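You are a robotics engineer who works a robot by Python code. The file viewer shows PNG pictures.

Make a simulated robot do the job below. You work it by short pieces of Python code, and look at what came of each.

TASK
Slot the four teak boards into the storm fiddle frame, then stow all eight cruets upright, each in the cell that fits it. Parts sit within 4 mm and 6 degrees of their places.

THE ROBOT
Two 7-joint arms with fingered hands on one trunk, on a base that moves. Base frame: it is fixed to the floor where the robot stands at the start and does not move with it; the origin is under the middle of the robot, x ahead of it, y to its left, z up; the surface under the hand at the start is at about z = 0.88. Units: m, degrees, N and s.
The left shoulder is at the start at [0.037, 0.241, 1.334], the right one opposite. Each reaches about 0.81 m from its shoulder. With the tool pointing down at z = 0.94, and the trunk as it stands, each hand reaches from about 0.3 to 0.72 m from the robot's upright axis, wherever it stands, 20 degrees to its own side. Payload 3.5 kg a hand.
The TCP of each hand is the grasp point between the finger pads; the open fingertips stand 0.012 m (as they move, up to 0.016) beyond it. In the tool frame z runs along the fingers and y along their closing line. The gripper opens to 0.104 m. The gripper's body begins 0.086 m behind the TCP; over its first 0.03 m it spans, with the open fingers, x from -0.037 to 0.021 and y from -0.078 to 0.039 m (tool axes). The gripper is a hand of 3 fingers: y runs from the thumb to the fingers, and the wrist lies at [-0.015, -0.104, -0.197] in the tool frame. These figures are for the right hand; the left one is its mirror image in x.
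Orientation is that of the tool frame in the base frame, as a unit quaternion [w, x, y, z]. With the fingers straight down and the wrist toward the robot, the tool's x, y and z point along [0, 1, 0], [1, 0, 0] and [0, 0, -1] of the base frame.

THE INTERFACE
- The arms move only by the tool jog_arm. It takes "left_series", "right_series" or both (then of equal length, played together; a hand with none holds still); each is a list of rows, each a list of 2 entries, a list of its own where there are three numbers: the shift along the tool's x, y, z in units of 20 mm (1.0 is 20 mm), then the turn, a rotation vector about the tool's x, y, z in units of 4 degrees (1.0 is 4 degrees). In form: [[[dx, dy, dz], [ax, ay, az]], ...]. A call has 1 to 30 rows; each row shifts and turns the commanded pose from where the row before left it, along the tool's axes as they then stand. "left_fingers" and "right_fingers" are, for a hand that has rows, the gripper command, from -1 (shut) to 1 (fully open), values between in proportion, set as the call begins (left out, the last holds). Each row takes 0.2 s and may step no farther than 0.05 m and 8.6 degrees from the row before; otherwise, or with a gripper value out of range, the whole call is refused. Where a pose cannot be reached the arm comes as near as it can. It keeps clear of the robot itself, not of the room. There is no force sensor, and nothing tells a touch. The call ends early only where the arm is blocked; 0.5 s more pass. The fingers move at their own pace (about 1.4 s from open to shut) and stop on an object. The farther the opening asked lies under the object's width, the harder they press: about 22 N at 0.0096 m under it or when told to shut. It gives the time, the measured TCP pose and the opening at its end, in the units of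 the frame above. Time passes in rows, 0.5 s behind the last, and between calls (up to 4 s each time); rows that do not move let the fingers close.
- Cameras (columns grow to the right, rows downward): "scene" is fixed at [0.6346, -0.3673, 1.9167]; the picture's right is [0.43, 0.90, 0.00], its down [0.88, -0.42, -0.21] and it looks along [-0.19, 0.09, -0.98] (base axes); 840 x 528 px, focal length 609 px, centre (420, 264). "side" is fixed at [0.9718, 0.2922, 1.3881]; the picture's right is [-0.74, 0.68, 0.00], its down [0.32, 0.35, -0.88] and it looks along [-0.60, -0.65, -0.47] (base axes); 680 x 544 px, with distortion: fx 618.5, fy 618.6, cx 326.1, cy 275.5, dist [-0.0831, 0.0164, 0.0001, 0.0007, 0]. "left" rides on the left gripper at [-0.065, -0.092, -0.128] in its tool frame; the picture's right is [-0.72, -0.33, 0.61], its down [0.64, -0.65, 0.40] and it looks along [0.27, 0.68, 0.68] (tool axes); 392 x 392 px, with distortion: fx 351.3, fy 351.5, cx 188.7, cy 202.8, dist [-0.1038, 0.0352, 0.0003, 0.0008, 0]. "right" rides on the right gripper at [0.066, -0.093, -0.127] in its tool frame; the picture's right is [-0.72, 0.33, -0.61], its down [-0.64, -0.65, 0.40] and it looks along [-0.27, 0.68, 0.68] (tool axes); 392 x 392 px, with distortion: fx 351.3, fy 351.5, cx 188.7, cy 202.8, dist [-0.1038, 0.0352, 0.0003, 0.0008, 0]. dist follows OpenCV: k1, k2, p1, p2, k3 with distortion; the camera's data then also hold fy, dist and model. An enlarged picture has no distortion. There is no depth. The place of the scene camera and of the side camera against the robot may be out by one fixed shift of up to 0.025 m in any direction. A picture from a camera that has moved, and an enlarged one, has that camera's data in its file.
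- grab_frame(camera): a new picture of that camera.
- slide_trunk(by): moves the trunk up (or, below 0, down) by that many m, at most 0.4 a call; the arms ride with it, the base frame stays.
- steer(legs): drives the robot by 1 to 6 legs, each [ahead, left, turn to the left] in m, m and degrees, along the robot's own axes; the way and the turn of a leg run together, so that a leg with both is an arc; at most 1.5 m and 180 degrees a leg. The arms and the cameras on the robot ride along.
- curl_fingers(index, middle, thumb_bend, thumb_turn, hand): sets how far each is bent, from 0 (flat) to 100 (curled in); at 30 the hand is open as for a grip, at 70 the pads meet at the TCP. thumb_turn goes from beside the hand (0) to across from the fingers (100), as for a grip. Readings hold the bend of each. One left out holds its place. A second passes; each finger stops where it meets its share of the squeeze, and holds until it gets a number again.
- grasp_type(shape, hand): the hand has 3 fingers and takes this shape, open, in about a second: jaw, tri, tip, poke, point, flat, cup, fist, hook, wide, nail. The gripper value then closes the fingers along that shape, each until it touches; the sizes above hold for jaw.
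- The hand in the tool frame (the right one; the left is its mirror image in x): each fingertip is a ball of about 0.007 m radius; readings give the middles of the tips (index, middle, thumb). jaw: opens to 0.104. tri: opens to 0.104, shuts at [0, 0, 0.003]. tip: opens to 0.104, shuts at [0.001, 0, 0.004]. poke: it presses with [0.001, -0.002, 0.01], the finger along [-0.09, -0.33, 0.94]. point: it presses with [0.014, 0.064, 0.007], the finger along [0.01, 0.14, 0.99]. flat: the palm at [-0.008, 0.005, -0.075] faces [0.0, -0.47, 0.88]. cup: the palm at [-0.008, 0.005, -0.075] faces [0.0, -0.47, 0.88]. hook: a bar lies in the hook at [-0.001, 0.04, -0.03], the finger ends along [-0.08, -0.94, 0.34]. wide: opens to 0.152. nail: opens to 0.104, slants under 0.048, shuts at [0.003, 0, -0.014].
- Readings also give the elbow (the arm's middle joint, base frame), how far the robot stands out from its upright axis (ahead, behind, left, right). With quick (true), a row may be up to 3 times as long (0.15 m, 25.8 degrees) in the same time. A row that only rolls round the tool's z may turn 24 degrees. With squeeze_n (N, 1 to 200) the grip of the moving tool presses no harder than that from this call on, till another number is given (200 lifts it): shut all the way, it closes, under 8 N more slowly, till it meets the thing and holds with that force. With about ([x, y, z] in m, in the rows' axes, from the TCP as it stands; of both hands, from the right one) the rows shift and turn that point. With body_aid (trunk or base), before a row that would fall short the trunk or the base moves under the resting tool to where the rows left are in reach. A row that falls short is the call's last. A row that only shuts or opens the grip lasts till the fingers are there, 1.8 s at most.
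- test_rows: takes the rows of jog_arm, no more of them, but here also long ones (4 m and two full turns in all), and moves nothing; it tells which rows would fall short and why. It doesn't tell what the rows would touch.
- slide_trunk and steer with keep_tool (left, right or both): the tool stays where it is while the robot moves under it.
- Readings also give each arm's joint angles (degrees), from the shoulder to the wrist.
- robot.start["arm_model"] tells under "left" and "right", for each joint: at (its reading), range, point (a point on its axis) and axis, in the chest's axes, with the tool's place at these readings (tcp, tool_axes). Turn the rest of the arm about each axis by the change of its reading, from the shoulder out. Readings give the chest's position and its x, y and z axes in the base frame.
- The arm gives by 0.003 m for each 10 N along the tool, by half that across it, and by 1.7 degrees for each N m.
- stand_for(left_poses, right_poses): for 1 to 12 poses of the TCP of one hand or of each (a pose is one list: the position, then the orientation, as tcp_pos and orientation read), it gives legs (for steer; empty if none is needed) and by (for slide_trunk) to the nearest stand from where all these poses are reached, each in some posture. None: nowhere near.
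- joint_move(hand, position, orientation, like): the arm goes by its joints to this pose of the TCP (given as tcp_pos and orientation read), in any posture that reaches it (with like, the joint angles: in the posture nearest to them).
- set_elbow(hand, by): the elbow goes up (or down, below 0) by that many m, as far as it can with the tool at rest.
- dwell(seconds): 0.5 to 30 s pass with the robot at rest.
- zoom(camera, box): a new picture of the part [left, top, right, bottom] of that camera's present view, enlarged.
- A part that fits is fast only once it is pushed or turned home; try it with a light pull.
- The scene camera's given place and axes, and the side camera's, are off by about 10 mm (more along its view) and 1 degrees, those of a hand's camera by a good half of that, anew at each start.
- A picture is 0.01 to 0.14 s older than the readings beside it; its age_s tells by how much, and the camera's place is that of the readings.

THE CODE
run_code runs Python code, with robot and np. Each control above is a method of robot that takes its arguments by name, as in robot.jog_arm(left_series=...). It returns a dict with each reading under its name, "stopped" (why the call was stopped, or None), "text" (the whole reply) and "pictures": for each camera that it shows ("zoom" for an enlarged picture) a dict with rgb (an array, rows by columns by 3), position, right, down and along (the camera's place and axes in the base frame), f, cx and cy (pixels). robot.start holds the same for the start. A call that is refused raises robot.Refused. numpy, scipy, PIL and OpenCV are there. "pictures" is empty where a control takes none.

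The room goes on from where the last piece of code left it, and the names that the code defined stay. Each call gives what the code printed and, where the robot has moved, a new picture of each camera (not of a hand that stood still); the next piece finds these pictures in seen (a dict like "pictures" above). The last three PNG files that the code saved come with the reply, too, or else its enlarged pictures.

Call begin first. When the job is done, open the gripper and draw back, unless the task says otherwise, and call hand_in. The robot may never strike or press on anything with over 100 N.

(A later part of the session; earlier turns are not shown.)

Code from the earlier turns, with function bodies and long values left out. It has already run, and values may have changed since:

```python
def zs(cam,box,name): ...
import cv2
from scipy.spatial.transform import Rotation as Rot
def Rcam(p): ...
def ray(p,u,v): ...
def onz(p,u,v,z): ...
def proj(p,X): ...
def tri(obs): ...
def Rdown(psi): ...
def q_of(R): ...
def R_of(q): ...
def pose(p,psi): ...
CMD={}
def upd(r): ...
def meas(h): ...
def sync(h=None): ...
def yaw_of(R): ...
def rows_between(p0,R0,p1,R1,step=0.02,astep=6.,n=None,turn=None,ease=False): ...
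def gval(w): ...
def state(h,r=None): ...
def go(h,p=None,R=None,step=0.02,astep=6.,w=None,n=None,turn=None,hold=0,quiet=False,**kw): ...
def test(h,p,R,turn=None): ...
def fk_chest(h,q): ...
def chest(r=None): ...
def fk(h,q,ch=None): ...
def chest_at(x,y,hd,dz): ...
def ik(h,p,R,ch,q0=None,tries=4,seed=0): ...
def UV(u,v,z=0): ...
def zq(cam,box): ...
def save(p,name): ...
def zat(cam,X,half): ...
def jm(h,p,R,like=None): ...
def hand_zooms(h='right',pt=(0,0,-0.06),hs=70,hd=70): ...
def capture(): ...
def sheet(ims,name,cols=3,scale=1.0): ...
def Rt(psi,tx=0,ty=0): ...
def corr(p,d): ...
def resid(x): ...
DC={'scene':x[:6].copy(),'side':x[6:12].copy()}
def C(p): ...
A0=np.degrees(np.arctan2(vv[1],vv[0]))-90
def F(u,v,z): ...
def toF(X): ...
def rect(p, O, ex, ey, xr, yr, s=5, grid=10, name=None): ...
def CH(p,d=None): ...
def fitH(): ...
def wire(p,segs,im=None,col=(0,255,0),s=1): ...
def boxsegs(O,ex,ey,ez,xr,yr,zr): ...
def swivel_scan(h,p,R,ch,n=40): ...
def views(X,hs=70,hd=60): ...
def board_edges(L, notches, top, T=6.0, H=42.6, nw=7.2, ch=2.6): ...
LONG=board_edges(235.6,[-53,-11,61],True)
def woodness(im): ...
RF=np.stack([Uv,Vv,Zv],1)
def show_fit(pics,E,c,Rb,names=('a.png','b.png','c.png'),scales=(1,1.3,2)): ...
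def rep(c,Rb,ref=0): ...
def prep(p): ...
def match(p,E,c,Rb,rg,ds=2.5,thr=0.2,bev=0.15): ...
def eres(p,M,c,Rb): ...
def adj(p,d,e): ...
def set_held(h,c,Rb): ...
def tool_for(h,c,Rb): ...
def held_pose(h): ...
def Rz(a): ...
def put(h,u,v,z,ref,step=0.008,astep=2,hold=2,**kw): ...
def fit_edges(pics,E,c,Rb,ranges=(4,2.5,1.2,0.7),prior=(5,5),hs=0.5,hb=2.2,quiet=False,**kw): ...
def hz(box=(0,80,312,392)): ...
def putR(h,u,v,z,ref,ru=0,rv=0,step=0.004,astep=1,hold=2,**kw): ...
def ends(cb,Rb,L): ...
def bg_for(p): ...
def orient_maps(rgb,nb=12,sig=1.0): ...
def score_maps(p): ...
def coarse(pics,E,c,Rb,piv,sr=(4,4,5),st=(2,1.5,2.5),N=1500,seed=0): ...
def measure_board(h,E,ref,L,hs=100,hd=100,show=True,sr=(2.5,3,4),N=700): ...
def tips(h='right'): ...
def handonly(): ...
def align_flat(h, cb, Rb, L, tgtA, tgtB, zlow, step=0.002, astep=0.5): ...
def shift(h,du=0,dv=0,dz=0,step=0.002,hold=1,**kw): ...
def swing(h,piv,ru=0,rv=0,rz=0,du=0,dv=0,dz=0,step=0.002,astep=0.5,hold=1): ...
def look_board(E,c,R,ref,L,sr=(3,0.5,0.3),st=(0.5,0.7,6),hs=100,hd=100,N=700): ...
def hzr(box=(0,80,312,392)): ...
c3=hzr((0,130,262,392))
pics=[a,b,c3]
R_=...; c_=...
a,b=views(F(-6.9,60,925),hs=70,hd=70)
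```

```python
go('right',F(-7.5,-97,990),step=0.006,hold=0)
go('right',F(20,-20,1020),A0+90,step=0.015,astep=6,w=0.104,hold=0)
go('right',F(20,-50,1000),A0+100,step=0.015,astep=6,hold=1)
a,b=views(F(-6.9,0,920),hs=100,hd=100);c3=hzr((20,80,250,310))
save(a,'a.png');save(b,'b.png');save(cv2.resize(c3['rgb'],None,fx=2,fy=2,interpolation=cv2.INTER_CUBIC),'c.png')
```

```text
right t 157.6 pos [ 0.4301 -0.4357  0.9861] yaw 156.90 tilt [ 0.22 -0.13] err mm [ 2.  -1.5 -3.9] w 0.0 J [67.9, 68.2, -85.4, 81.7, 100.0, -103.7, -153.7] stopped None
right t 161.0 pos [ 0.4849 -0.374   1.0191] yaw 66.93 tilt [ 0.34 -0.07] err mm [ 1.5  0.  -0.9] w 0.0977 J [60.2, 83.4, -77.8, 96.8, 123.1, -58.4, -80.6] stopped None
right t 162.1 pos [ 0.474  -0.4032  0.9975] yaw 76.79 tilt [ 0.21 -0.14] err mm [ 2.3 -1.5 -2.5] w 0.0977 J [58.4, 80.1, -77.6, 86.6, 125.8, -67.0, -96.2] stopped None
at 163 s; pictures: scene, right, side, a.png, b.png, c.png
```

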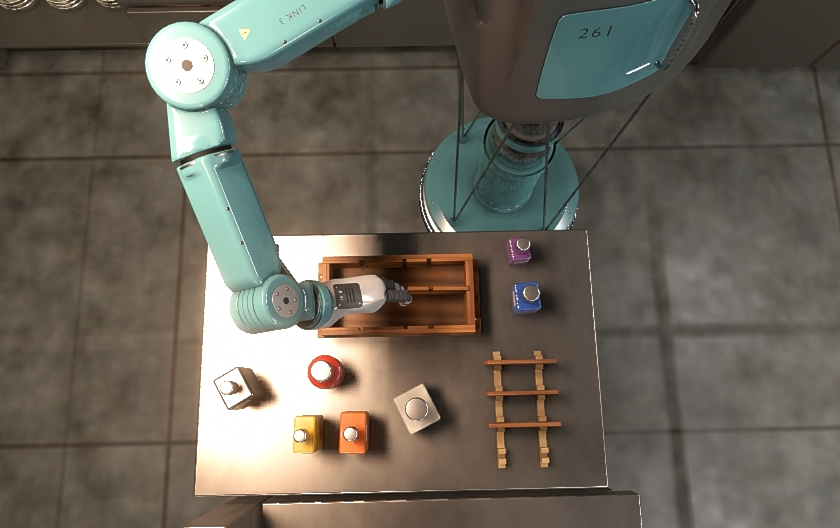

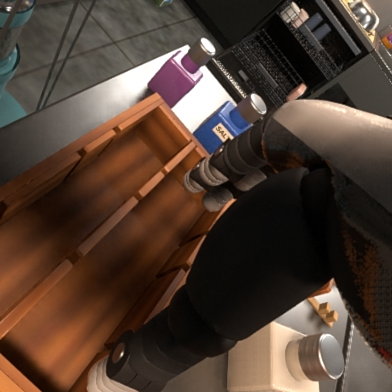

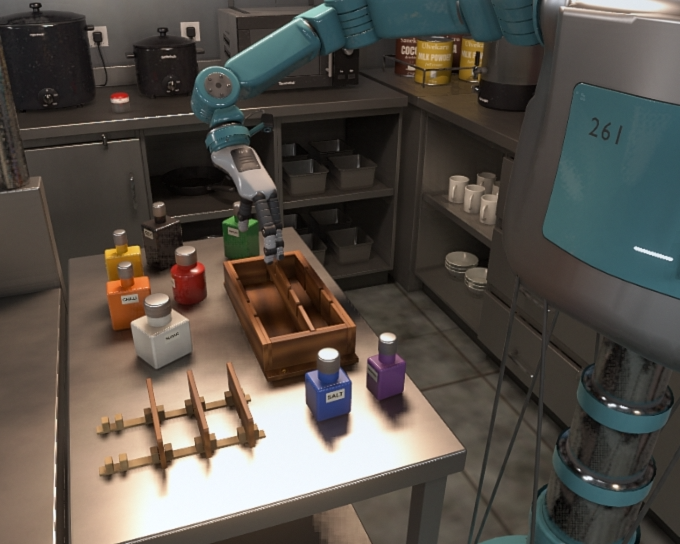

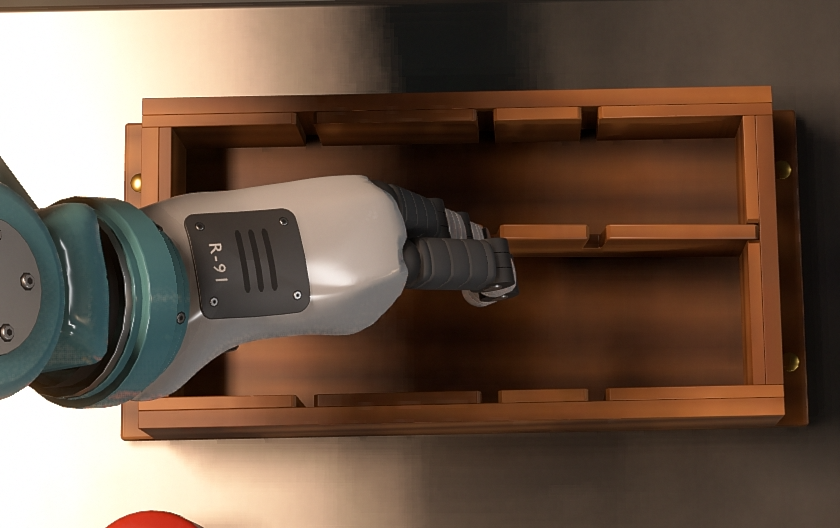

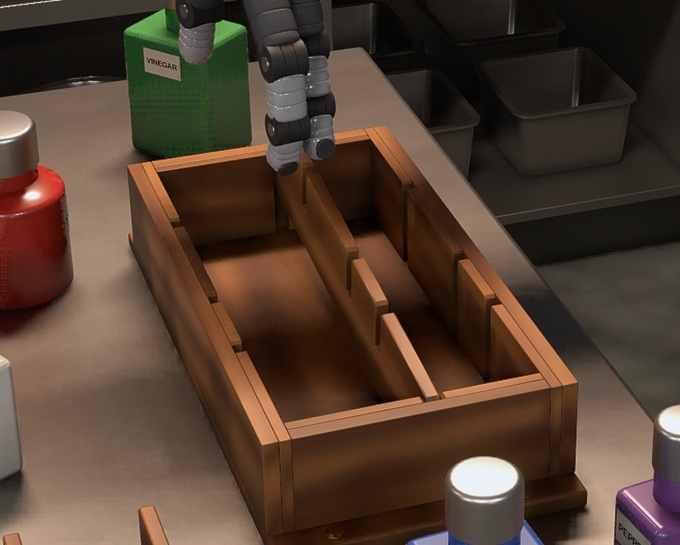

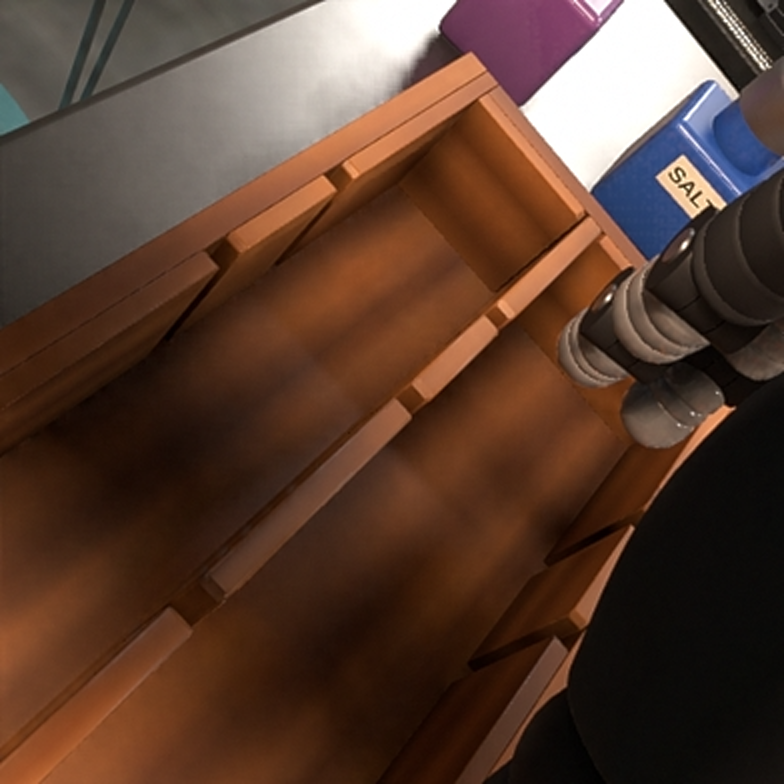

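```python
tips()
go('right',w=0.03,hold=6,quiet=True);tips()
go('right',w=0.104,hold=8,quiet=True);tips()
r=upd(robot.grasp_type(shape='jaw',hand='right'));tips();state('right')
```

```text
tips [[0.0054, 0.0587, 0.0028], [-0.0113, 0.0594, 0.0041], [0.0008, -0.0591, 0.0023]] 0.0977 [30.0, 30.0, 34.0, 97.0]
   tips [[0.0053, 0.0216, 0.0038], [-0.0111, 0.0223, 0.0041], [0.0005, -0.023, 0.0026]] 0.0314 [58.0, 59.0, 58.0, 100.0]
   tips [[0.0069, 0.058, 0.003], [-0.0115, 0.0591, 0.0039], [0.0007, -0.0601, 0.0023]] 0.1001 [30.0, 30.0, 32.0, 97.0]
   tips [[0.0069, 0.058, 0.003], [-0.0115, 0.0591, 0.0039], [0.0007, -0.0601, 0.0023]] 0.1001 [30.0, 30.0, 32.0, 97.0]
right t 171.0 pos [ 0.474  -0.4029  0.9978] yaw 76.67 tilt [ 0.21 -0.14] err mm [ 2.3 -1.2 -2.2] w 0.1001 J [58.5, 80.2, -77.6, 86.8, 125.7, -66.9, -95.9] stopped None
at 171 s; pictures: scene, side
```

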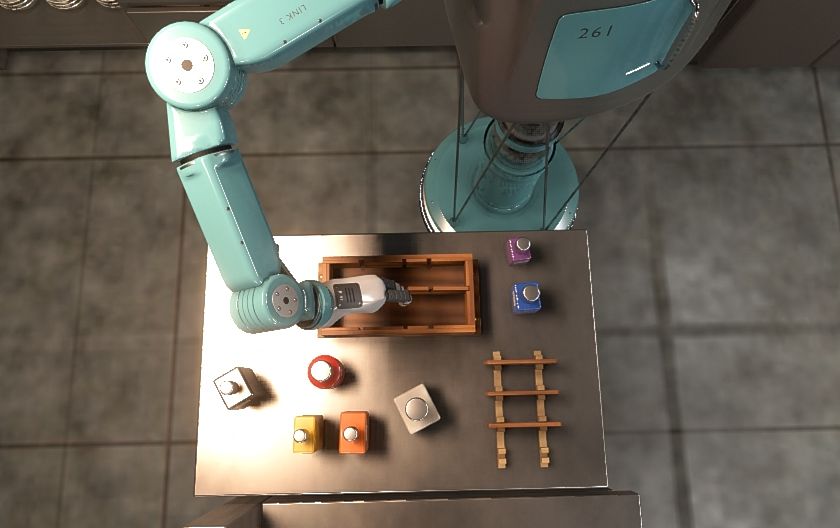

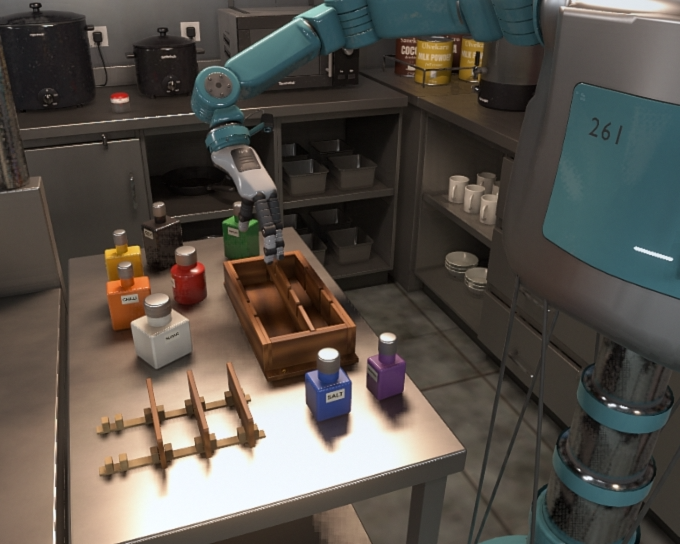

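```python
go('right',F(-6.9,60,1020),A0+30,step=0.02,astep=6,w=0.02,quiet=True)
go('right',F(-6.9,92,1000),A0,step=0.02,astep=6,hold=1)
go('right',F(-6.9,92,917),step=0.008,hold=1)
z0=meas('right')[0][2]
go('right',w=0.0,hold=5);tips()
def near_top():
    p=C(zat('side',F(-7,100,930),30));return p['rgb']
ims=[near_top()]
shift('right',0,0,4,step=0.002,hold=0)
for k in range(3):
    shift('right',4,0,0,step=0.002,hold=0);shift('right',-8,0,1,step=0.002,hold=0);shift('right',4,0,0,step=0.002,hold=0);state('right');ims.append(near_top())
sheet(ims,'a.png',2)
```

```text
right t 175.2 pos [ 0.5043 -0.2615  0.9982] yaw -23.26 tilt [ 0.44 -0.26] err mm [ 2.  -1.1 -1.8] w 0.0179 J [47.8, 70.6, -77.2, 137.7, 20.4, -76.9, 88.7] stopped None
right t 177.8 pos [ 0.5046 -0.2604  0.9148] yaw -23.00 tilt [ 0.35 -0.32] err mm [ 2.3  0.  -2.2] w 0.0179 J [41.2, 64.6, -83.4, 125.7, 8.2, -69.0, 93.7] stopped None
right t 180.0 pos [ 0.5043 -0.2598  0.9139] yaw -23.00 tilt [ 0.44 -0.26] err mm [ 2.   0.6 -3.1] w 0.0 J [41.1, 64.6, -83.4, 125.8, 8.0, -68.9, 93.8] stopped None
   tips [[0.0039, 0.0044, 0.004], [-0.011, 0.0064, 0.0031], [-0.0008, -0.009, 0.0031]] 0.0 [70.0, 70.0, 69.0, 100.0]
right t 183.5 pos [ 0.5024 -0.2607  0.9166] yaw -23.10 tilt [ 0.29 -0.22] err mm [ 0.1 -0.3 -5.4] w 0.0 J [40.9, 65.0, -83.0, 126.3, 8.3, -69.4, 93.6] stopped None
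right t 186.3 pos [ 0.5026 -0.2607  0.918 ] yaw -23.00 tilt [ 0.38 -0.16] err mm [ 0.3 -0.3 -5. ] w 0.0 J [40.7, 65.0, -82.6, 126.4, 8.4, -69.4, 93.3] stopped None
right t 188.9 pos [ 0.5033 -0.2617  0.9183] yaw -23.00 tilt [ 0.29 -0.22] err mm [ 1.  -1.3 -5.7] w 0.0 J [40.5, 65.0, -82.3, 126.6, 8.4, -69.5, 93.2] stopped None
at 189 s; pictures: scene, right, side, a.png
```

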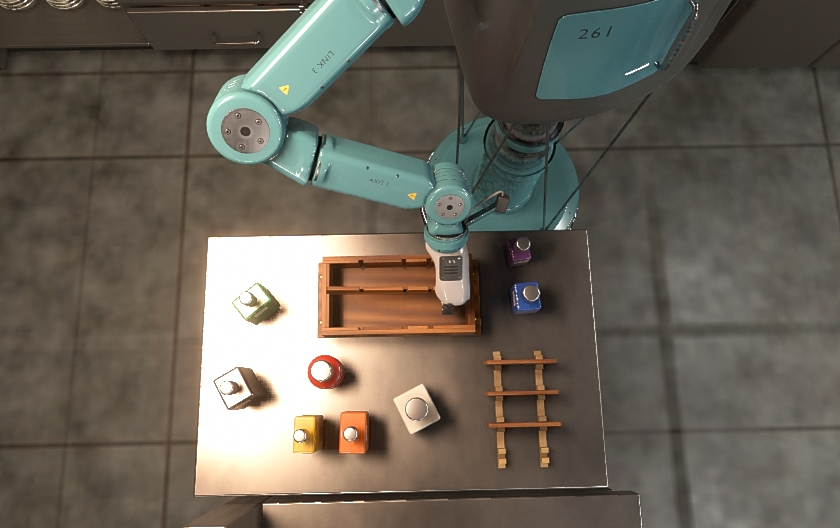

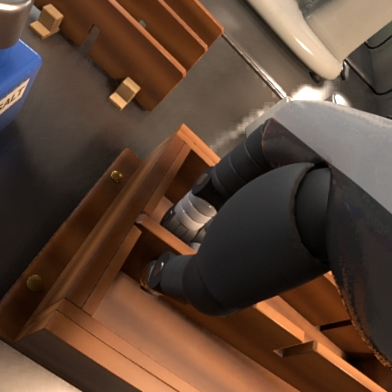

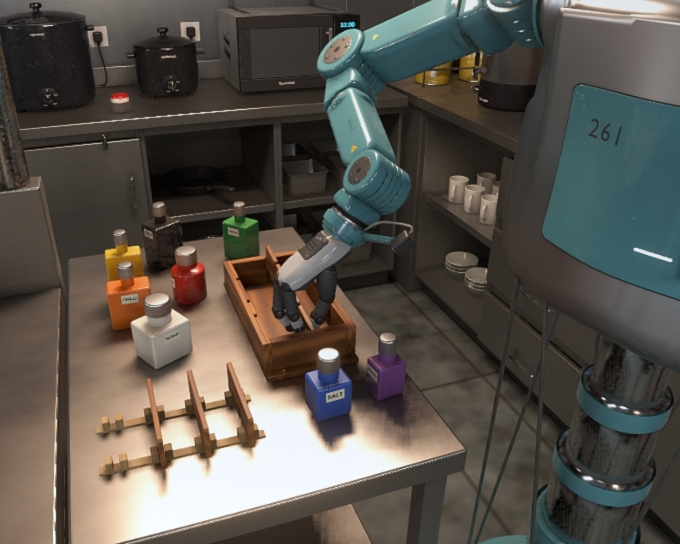

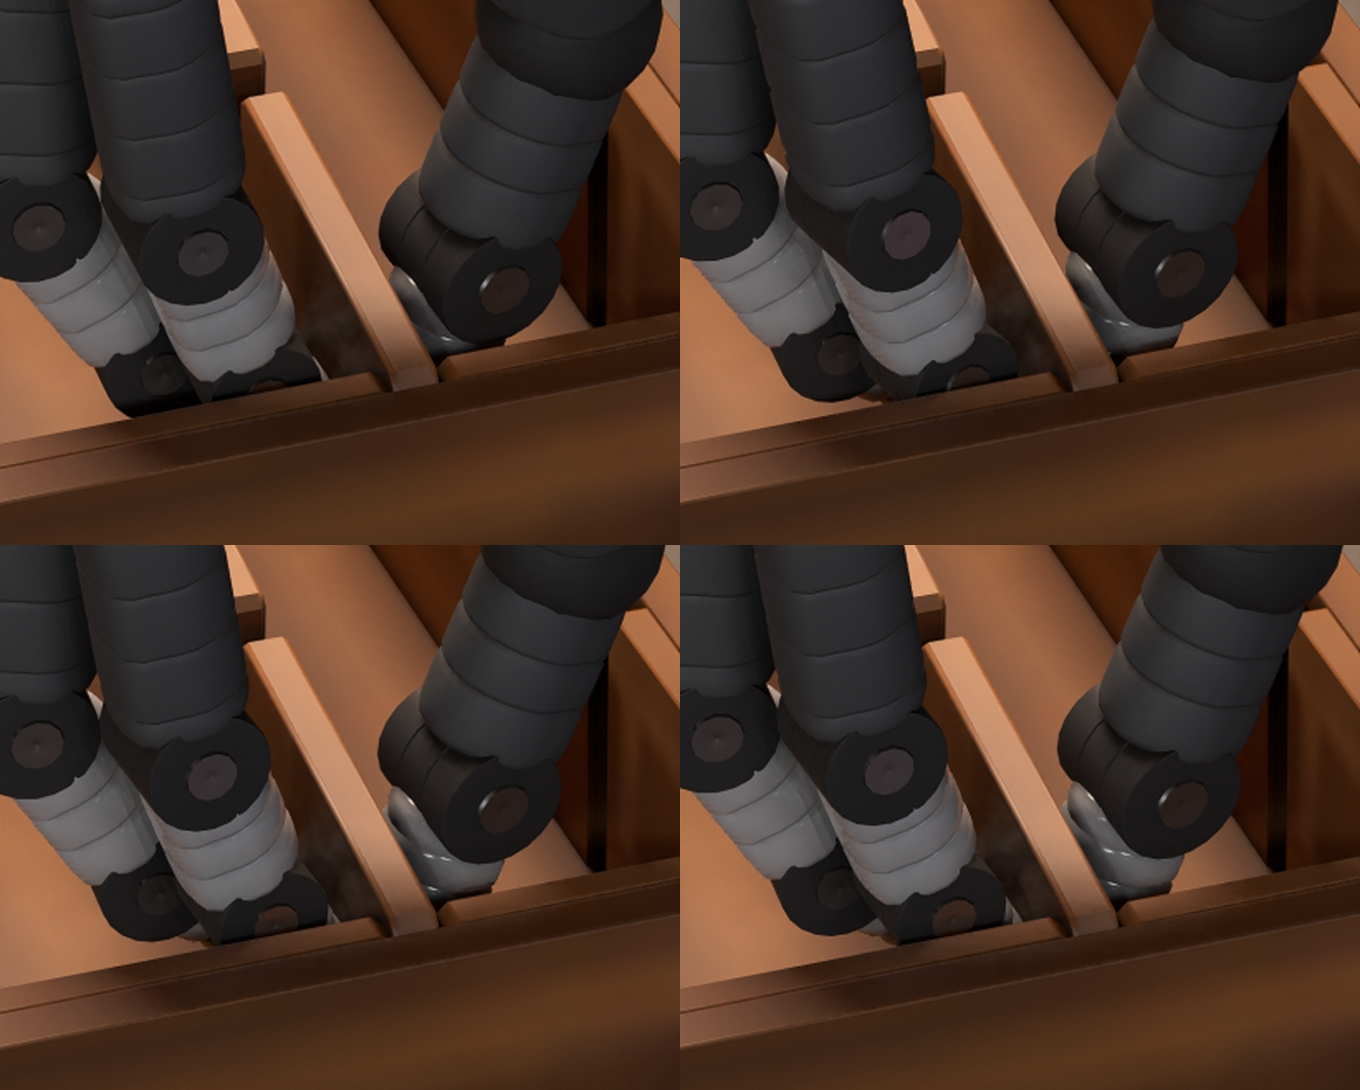

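```python
ims=[]
shift('right',0,0,-2,step=0.002,hold=0)
shift('right',7,0,0,step=0.002,hold=1);state('right');tips();ims.append(near_top())
shift('right',-15,0,0,step=0.002,hold=1);state('right');tips();ims.append(near_top())
shift('right',8,0,0,step=0.002,hold=1);state('right');tips();ims.append(near_top())
sheet(ims,'a.png',2)
save(cv2.resize(zq('right',(100,180,200,280))['rgb'],None,fx=2,fy=2,interpolation=cv2.INTER_CUBIC),'b.png')
```

```text
right t 190.4 pos [ 0.5059 -0.2623  0.9185] yaw -23.00 tilt [ 0.41 -0.  ] err mm [-2.9  0.8 -3.5] w 0.0 J [40.9, 64.8, -82.0, 125.8, 9.5, -69.0, 92.5] stopped None
   tips [[0.0065, 0.0039, 0.0036], [-0.0111, 0.0047, 0.0041], [-0.0011, -0.0105, 0.0035]] 0.0 [71.0, 71.0, 69.0, 100.0]
right t 192.4 pos [ 0.5023 -0.2592  0.9189] yaw -23.10 tilt [ 0.09 -0.76] err mm [ 7.3 -1.9 -3.1] w 0.0 J [39.6, 65.4, -82.0, 127.4, 7.0, -70.0, 93.9] stopped None
   tips [[0.0065, 0.0067, 0.0043], [-0.0115, 0.0082, 0.0044], [0.0001, -0.0074, 0.0031]] 0.0 [68.0, 69.0, 70.0, 100.0]
right t 193.5 pos [ 0.5028 -0.2613  0.9189] yaw -23.00 tilt [ 0.35 -0.32] err mm [ 0.5 -0.9 -3.1] w 0.0 J [40.0, 65.2, -81.7, 126.7, 8.4, -69.5, 93.0] stopped None
   tips [[0.007, 0.0058, 0.005], [-0.01, 0.0075, 0.0042], [0.0007, -0.0086, 0.0027]] 0.0 [69.0, 70.0, 69.0, 100.0]
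at 194 s; pictures: scene, side, a.png, b.png
```

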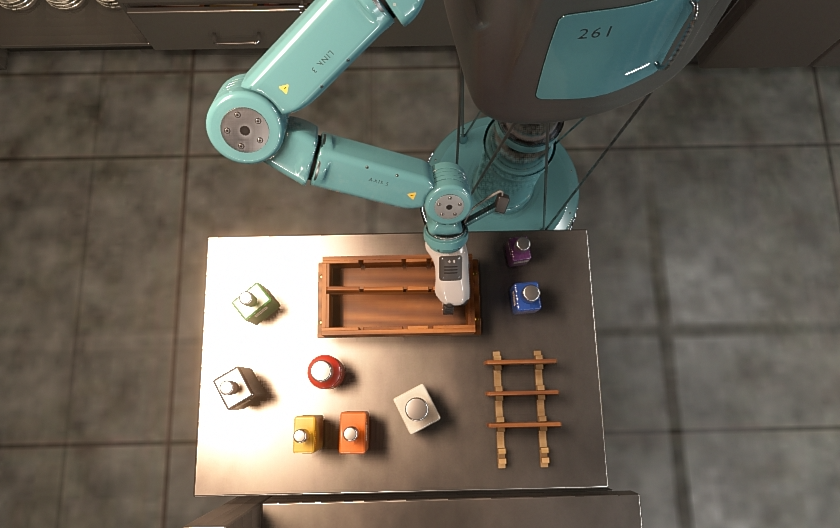

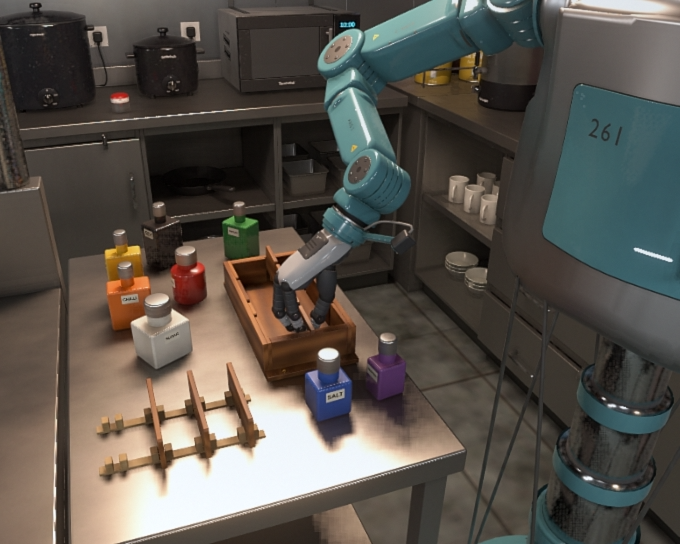

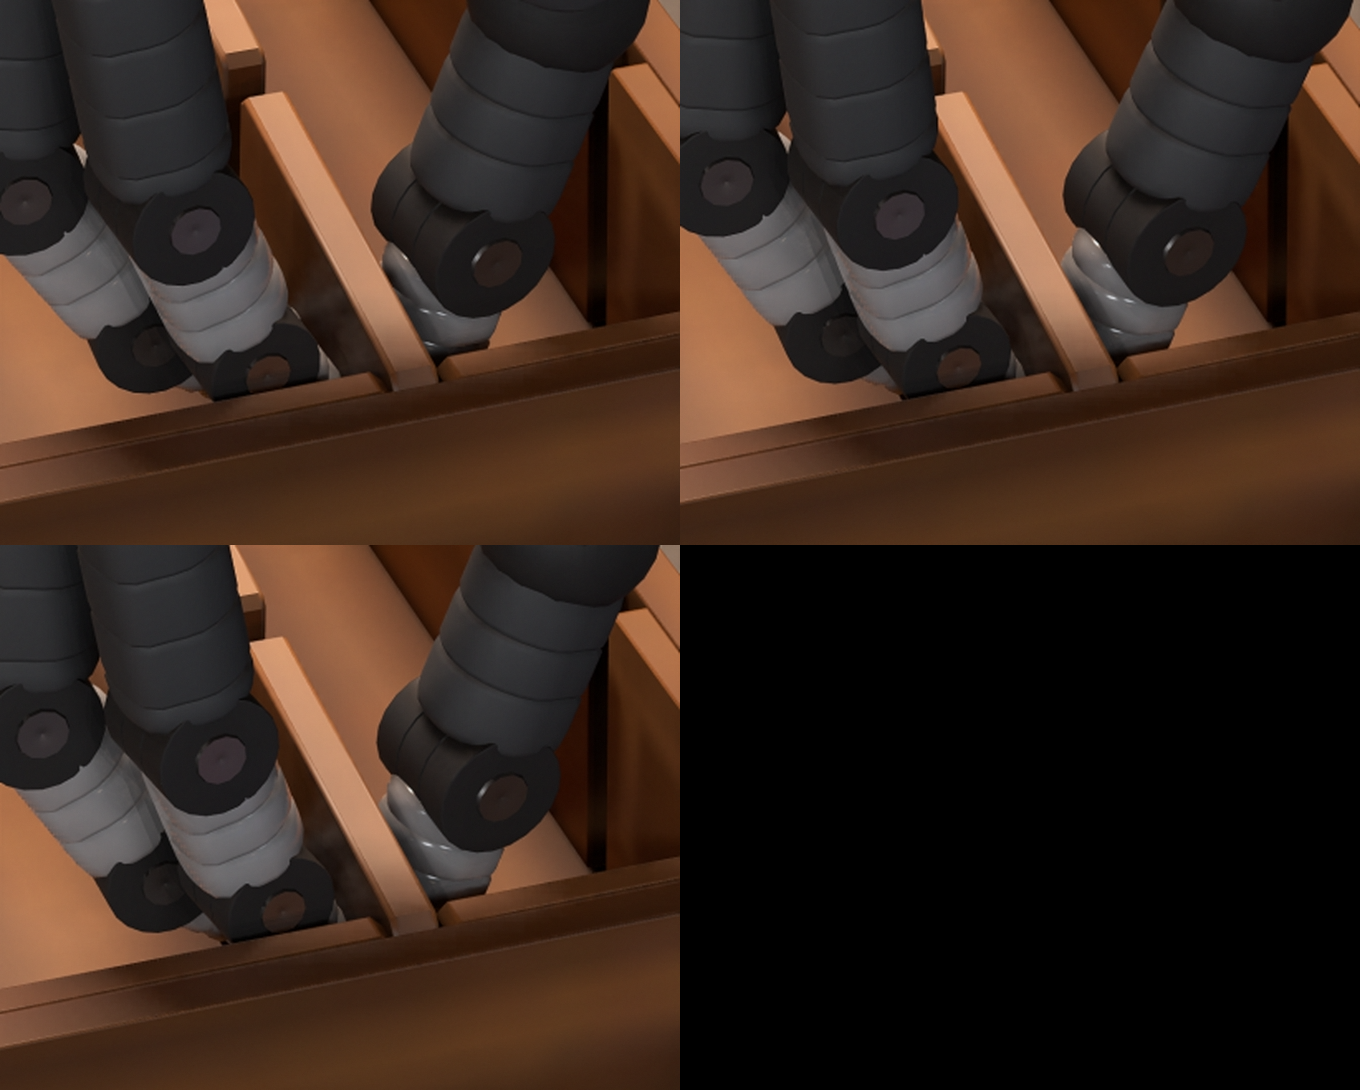

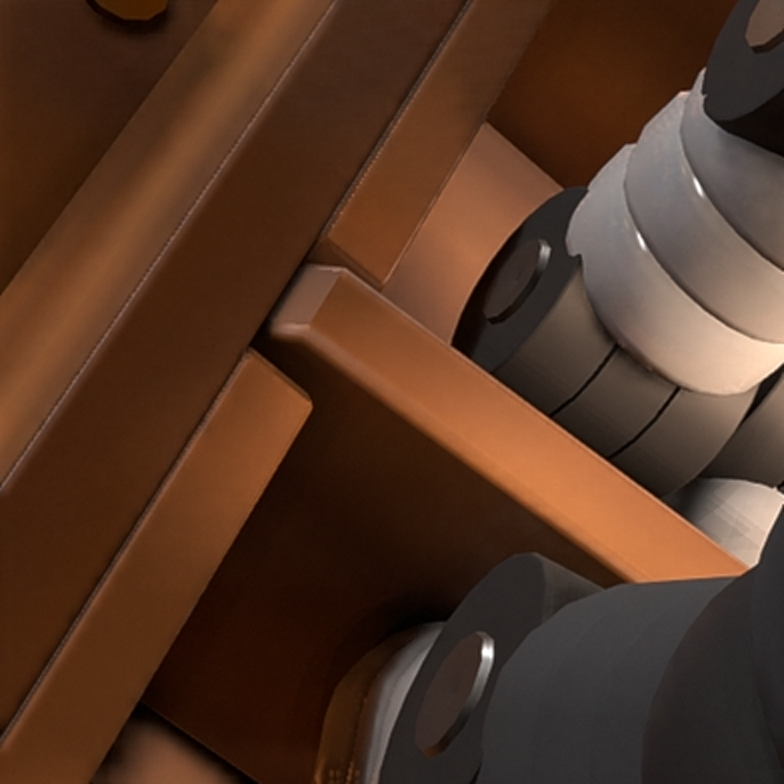

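```python
for box,nm in (((250,95,300,300),'board'),((500,380,660,520),'frame')):
    x0,y0,x1,y1=box
    A=ims[0][y0:y1,x0:x1+60].astype(np.float32).mean(2);B=ims[1][y0:y1,x0:x1+60].astype(np.float32).mean(2)
for y in (150,200,300,350):
    for im in ims:
        g=np.diff(cv2.GaussianBlur(im[y].astype(np.float32).mean(1)[None],(0,0),1)[0]);x0=int(282+(y-93)*0.545)-10;i=x0+np.argmax(np.abs(g[x0:x0+20]));print(y,i,end=' | ')
    print()
shift('right',0,0,-1,step=0.002,hold=0)
go('right',w=0.024,hold=4,quiet=True)
go('right',F(-6.9,92,960),step=0.008,hold=0,quiet=True)
go('right',F(-35,75,965),step=0.008,hold=1,w=0.06)
def bright(im,g=0.5): return (255*(im/255.)**g).astype(np.uint8)
p=CH(robot.grab_frame(camera='right')['pictures']['right']);u,v=proj(p,F(-10,114,900))[0];print(u,v)
z=CH(zq('right',(u-40,v-40,u+40,v+40)));save(cv2.resize(bright(z['rgb']),None,fx=2,fy=2,interpolation=cv2.INTER_CUBIC),'a.png')
b=C(zat('side',F(-7,-116,915),25));save(bright(b['rgb'],0.6),'b.png')
```

```text
150 314 | 150 314 | 150 314 | 
200 342 | 200 342 | 200 342 | 
300 397 | 300 398 | 300 398 | 
350 422 | 350 422 | 350 422 | 
right t 198.8 pos [ 0.4721 -0.2657  0.9641] yaw -22.84 tilt [ 0.35 -0.32] err mm [ 2.3 -0.6 -0.9] w 0.0586 J [42.1, 73.5, -82.0, 138.4, 10.6, -72.9, 93.8] stopped None
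79.39436327503303 224.35520246156815
at 199 s; pictures: scene, right, side, a.png, b.png
```

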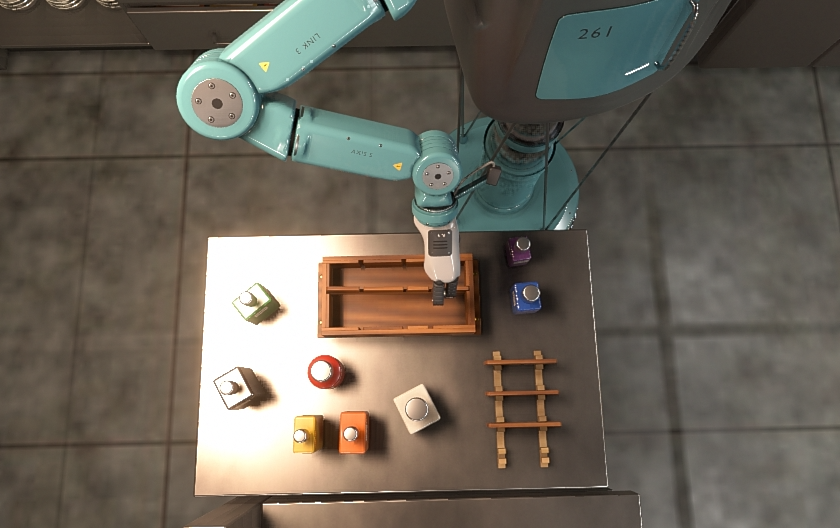

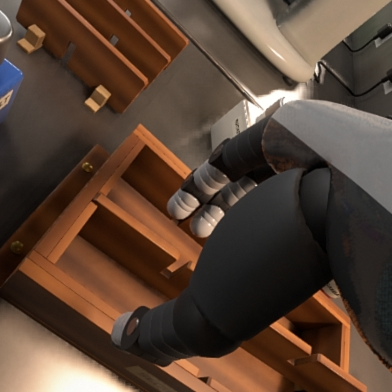

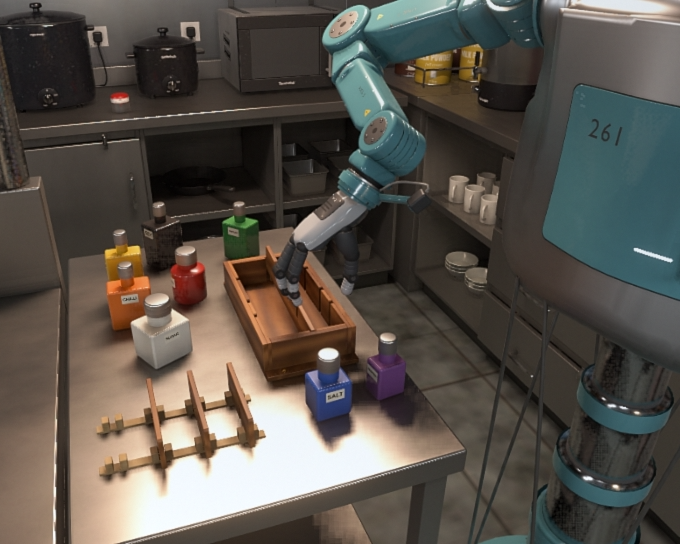

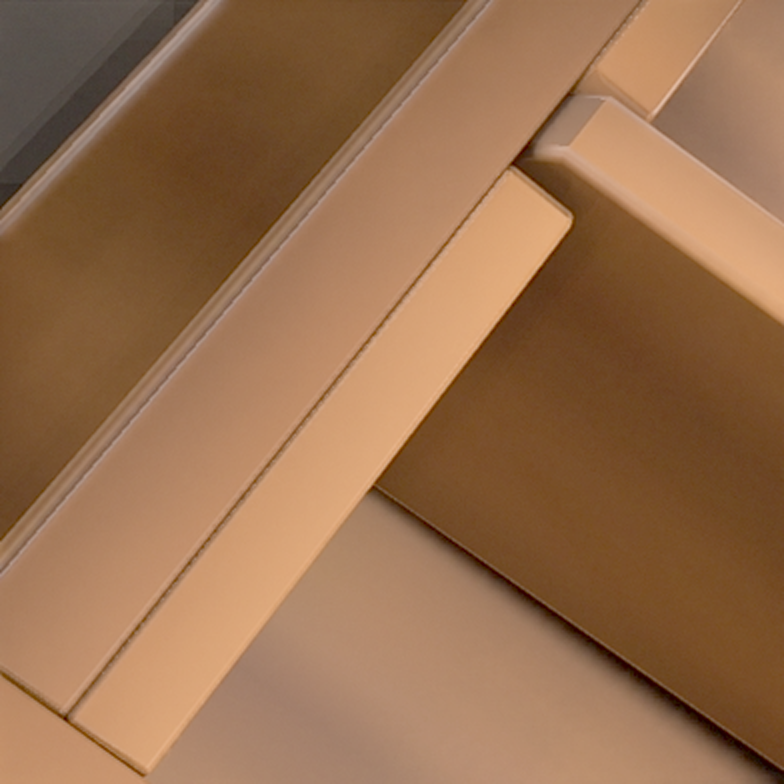

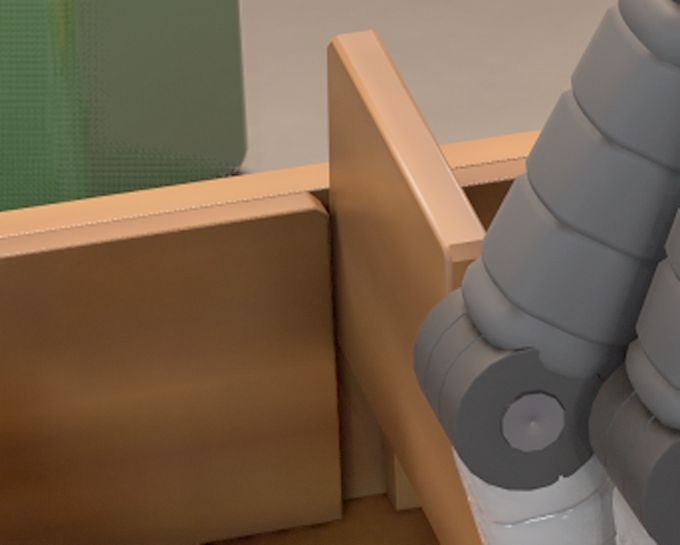

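```python
go('right',F(-10,60,1000),step=0.015,w=0.024,quiet=True)
go('right',F(-8.5,-94,1000),step=0.02,quiet=True)
go('right',F(-8.5,-94,951),step=0.008,hold=1)
go('right',w=0.0,hold=5);tips()
def far_top(): return C(zat('side',F(-7,-75,945),35))['rgb']
def edge_x(im,ys,x0f,w=14):
    out=[]
    for y in ys:
        g=np.abs(np.diff(cv2.GaussianBlur(im[y-2:y+3].astype(np.float32).mean((0,2))[None],(0,0),1)[0]));x0=int(x0f(y))-w;out.append(int(x0+np.argmax(g[x0:x0+2*w])))
    return out
ims=[far_top()]
shift('right',0,0,-4,step=0.002,hold=0)
shift('right',7,0,0,step=0.002,hold=0);state('right');ims.append(far_top())
shift('right',-14,0,0,step=0.002,hold=0);state('right');ims.append(far_top())
shift('right',7,0,0,step=0.002,hold=0);state('right');ims.append(far_top())
sheet(ims,'a.png',2)
save(np.clip(128+2*(ims[1].astype(int)-ims[2]),0,255).astype(np.uint8),'b.png')
```

```text
right t 203.9 pos [ 0.4301 -0.4315  0.9495] yaw -22.84 tilt [ 0.29 -0.22] err mm [ 1.8 -0.4 -1.5] w 0.0239 J [40.6, 96.4, -85.6, 121.1, 10.8, -32.6, 91.1] stopped None
right t 205.8 pos [ 0.43   -0.4324  0.9494] yaw -23.26 tilt [ 0.19 -0.29] err mm [ 1.7 -1.3 -1.6] w 0.0024 J [40.6, 96.3, -85.7, 121.0, 10.6, -32.9, 91.4] stopped None
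   tips [[0.0132, 0.005, 0.0026], [-0.0102, 0.0056, 0.0028], [0.001, -0.0088, 0.0021]] 0.0024 [70.0, 70.0, 68.0, 100.0]
right t 207.7 pos [ 0.4333 -0.4325  0.9478] yaw -23.00 tilt [ 0.32 -0.06] err mm [-1.5  1.3  0.8] w 0.0016 J [40.5, 95.7, -85.0, 120.1, 12.4, -32.4, 89.6] stopped None
right t 209.3 pos [ 0.4285 -0.4298  0.949 ] yaw -22.84 tilt [ 0.03 -0.67] err mm [ 6.6 -1.5  2. ] w 0.0016 J [40.3, 96.6, -86.2, 121.5, 8.1, -32.6, 93.4] stopped None
right t 210.4 pos [ 0.4311 -0.4308  0.948 ] yaw -23.00 tilt [ 0.16 -0.45] err mm [2.8 0.3 1. ] w 0.0016 J [40.2, 96.1, -85.6, 120.8, 10.0, -32.5, 91.8] stopped None
at 210 s; pictures: scene, right, side, a.png, b.png
```

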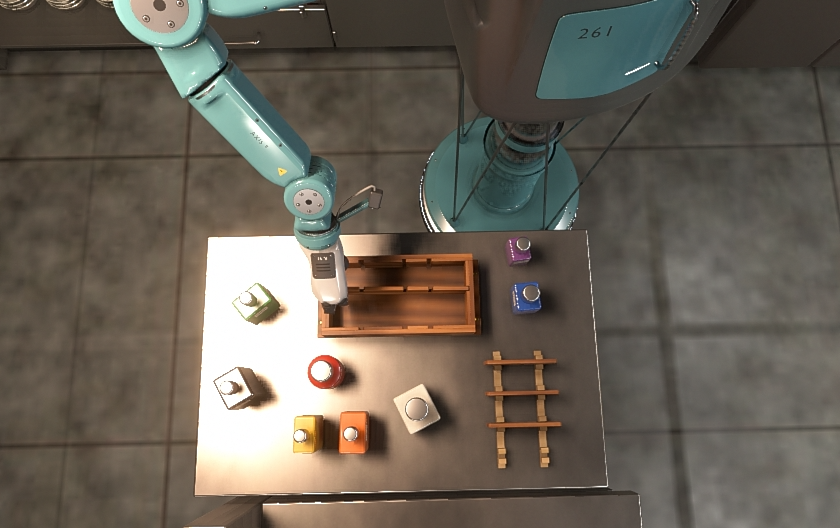

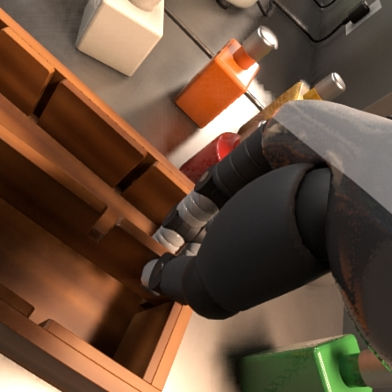

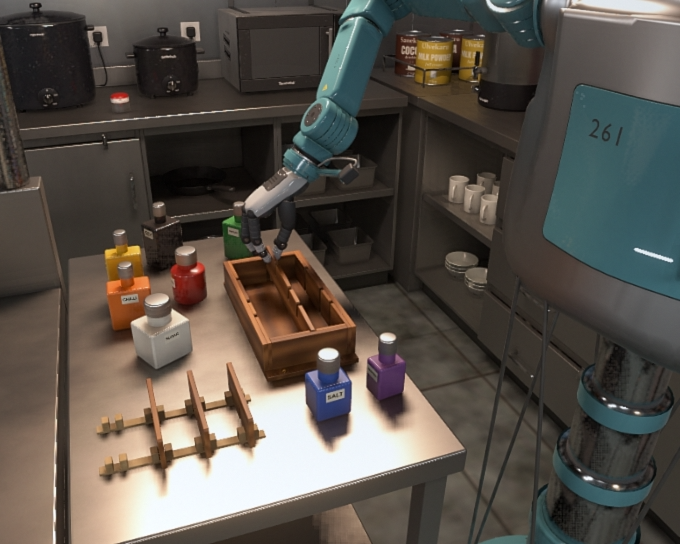

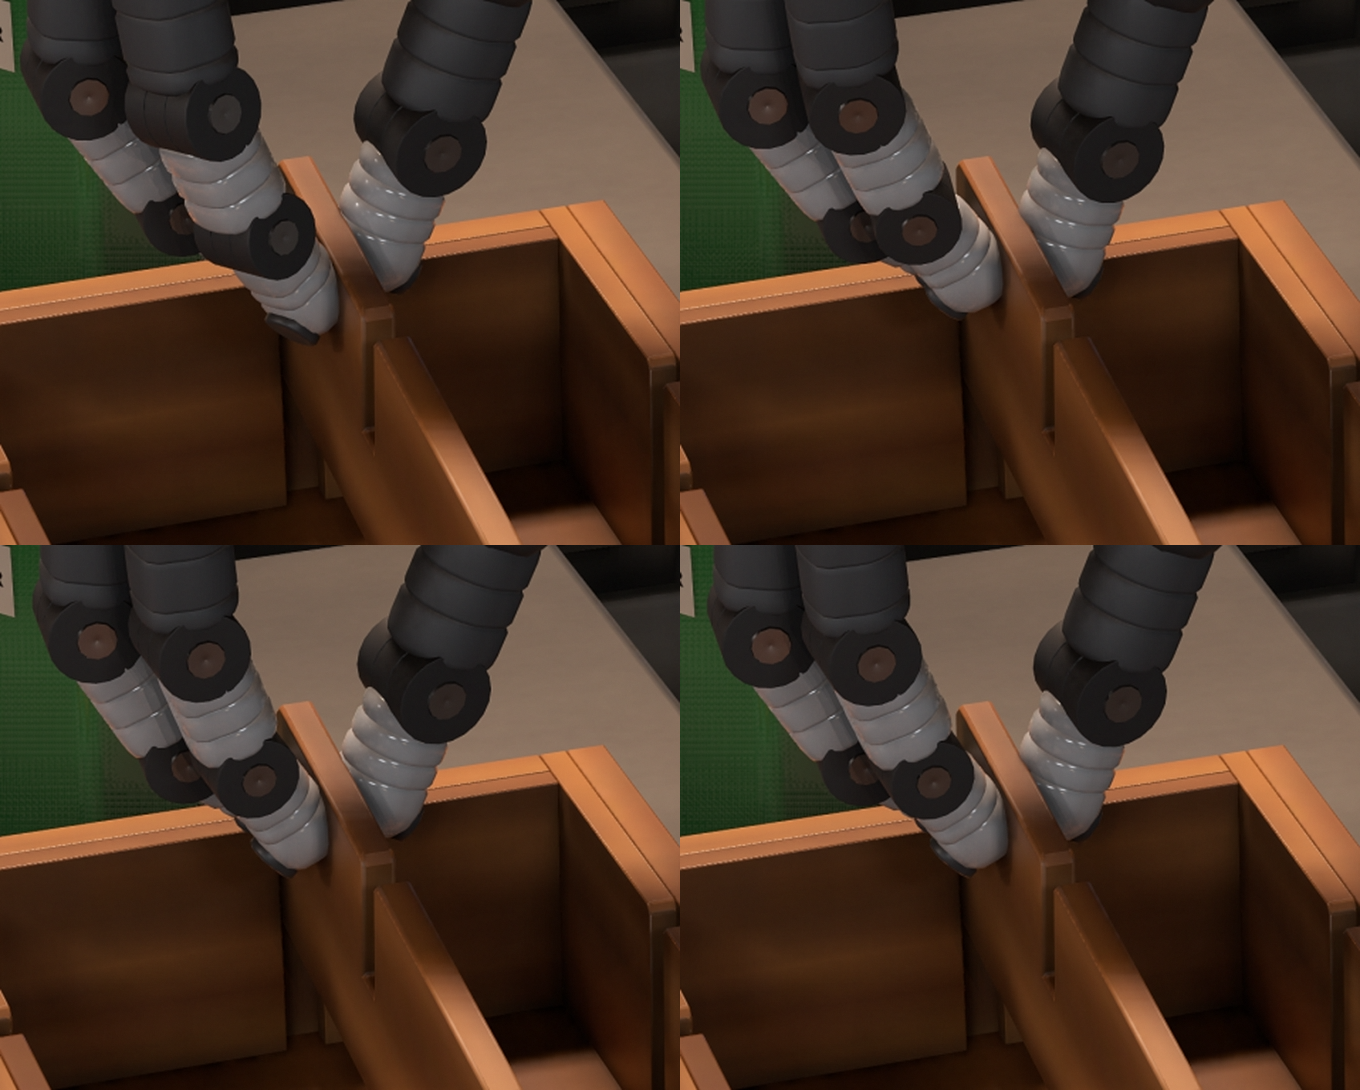

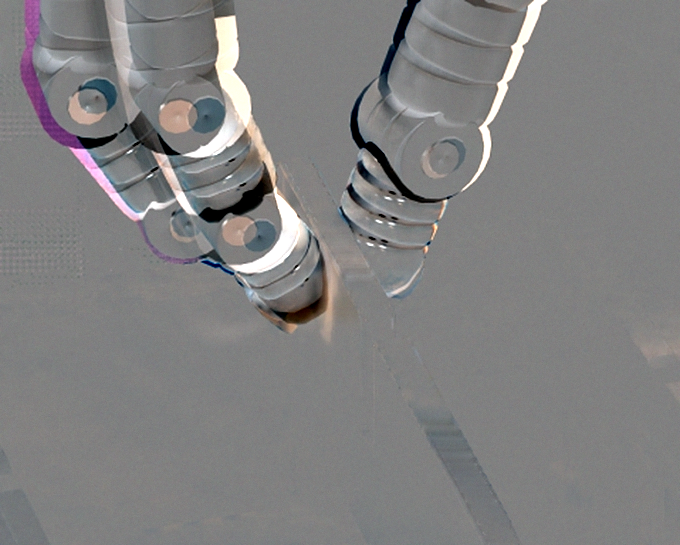

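```python
shift('right',0,0,3,step=0.002,hold=0)
go('right',w=0.024,hold=4,quiet=True)
go('right',F(-8.5,-96,980),step=0.008,hold=0,quiet=True)
go('right',w=0.0,hold=4,quiet=True)
NB=None
def notch_pic():
    return C(zq('side',NB))['rgb']
u,v=proj(seen['side'],F(-7,-40,935)-DC['side'][:3])[0];NB=[u-28,v-22.4,u+28,v+22.4]
def motion(A,B,box=(200,150,520,500)):
    x0,y0,x1,y1=box;f=lambda im:cv2.GaussianBlur(np.log(im.astype(np.float32).mean(2)+8),(0,0),1.2)
    a,b=f(A),f(B);a=a-cv2.GaussianBlur(a,(0,0),8);b=b-cv2.GaussianBlur(b,(0,0),8)
    return a,b
I0=notch_pic()
go('right',F(-8.5,-96,969),step=0.004,hold=0)
go('right',F(-8.5,-96,953),step=0.002,hold=1)
I1=notch_pic()
r=upd(robot.dwell(seconds=15));state('right')
I2=notch_pic()
sheet([I1,I2,np.clip(128+3*(I1.astype(int)-I0),0,255).astype(np.uint8),np.clip(128+3*(I2.astype(int)-I1),0,255).astype(np.uint8)],'a.png',2)
```

```text
right t 217.0 pos [ 0.4299 -0.4339  0.9662] yaw -23.00 tilt [ 0.38 -0.16] err mm [ 2.3 -1.  -2.8] w 0.0 J [40.3, 99.1, -83.0, 123.2, 15.1, -32.4, 87.7] stopped None
right t 218.9 pos [ 0.4323 -0.4341  0.9621] yaw -22.84 tilt [-0.38 -0.67] err mm [ 4.7 -1.2  9.1] w 0.0 J [40.2, 97.8, -83.6, 122.2, 13.0, -32.8, 89.0] stopped None
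right t 233.9 pos [ 0.4323 -0.4341  0.9621] yaw -22.84 tilt [-0.38 -0.67] err mm [ 4.7 -1.2  9.1] w 0.0 J [40.2, 97.9, -83.5, 122.2, 13.1, -32.8, 89.0] stopped None
at 234 s; pictures: scene, right, side, a.png
```

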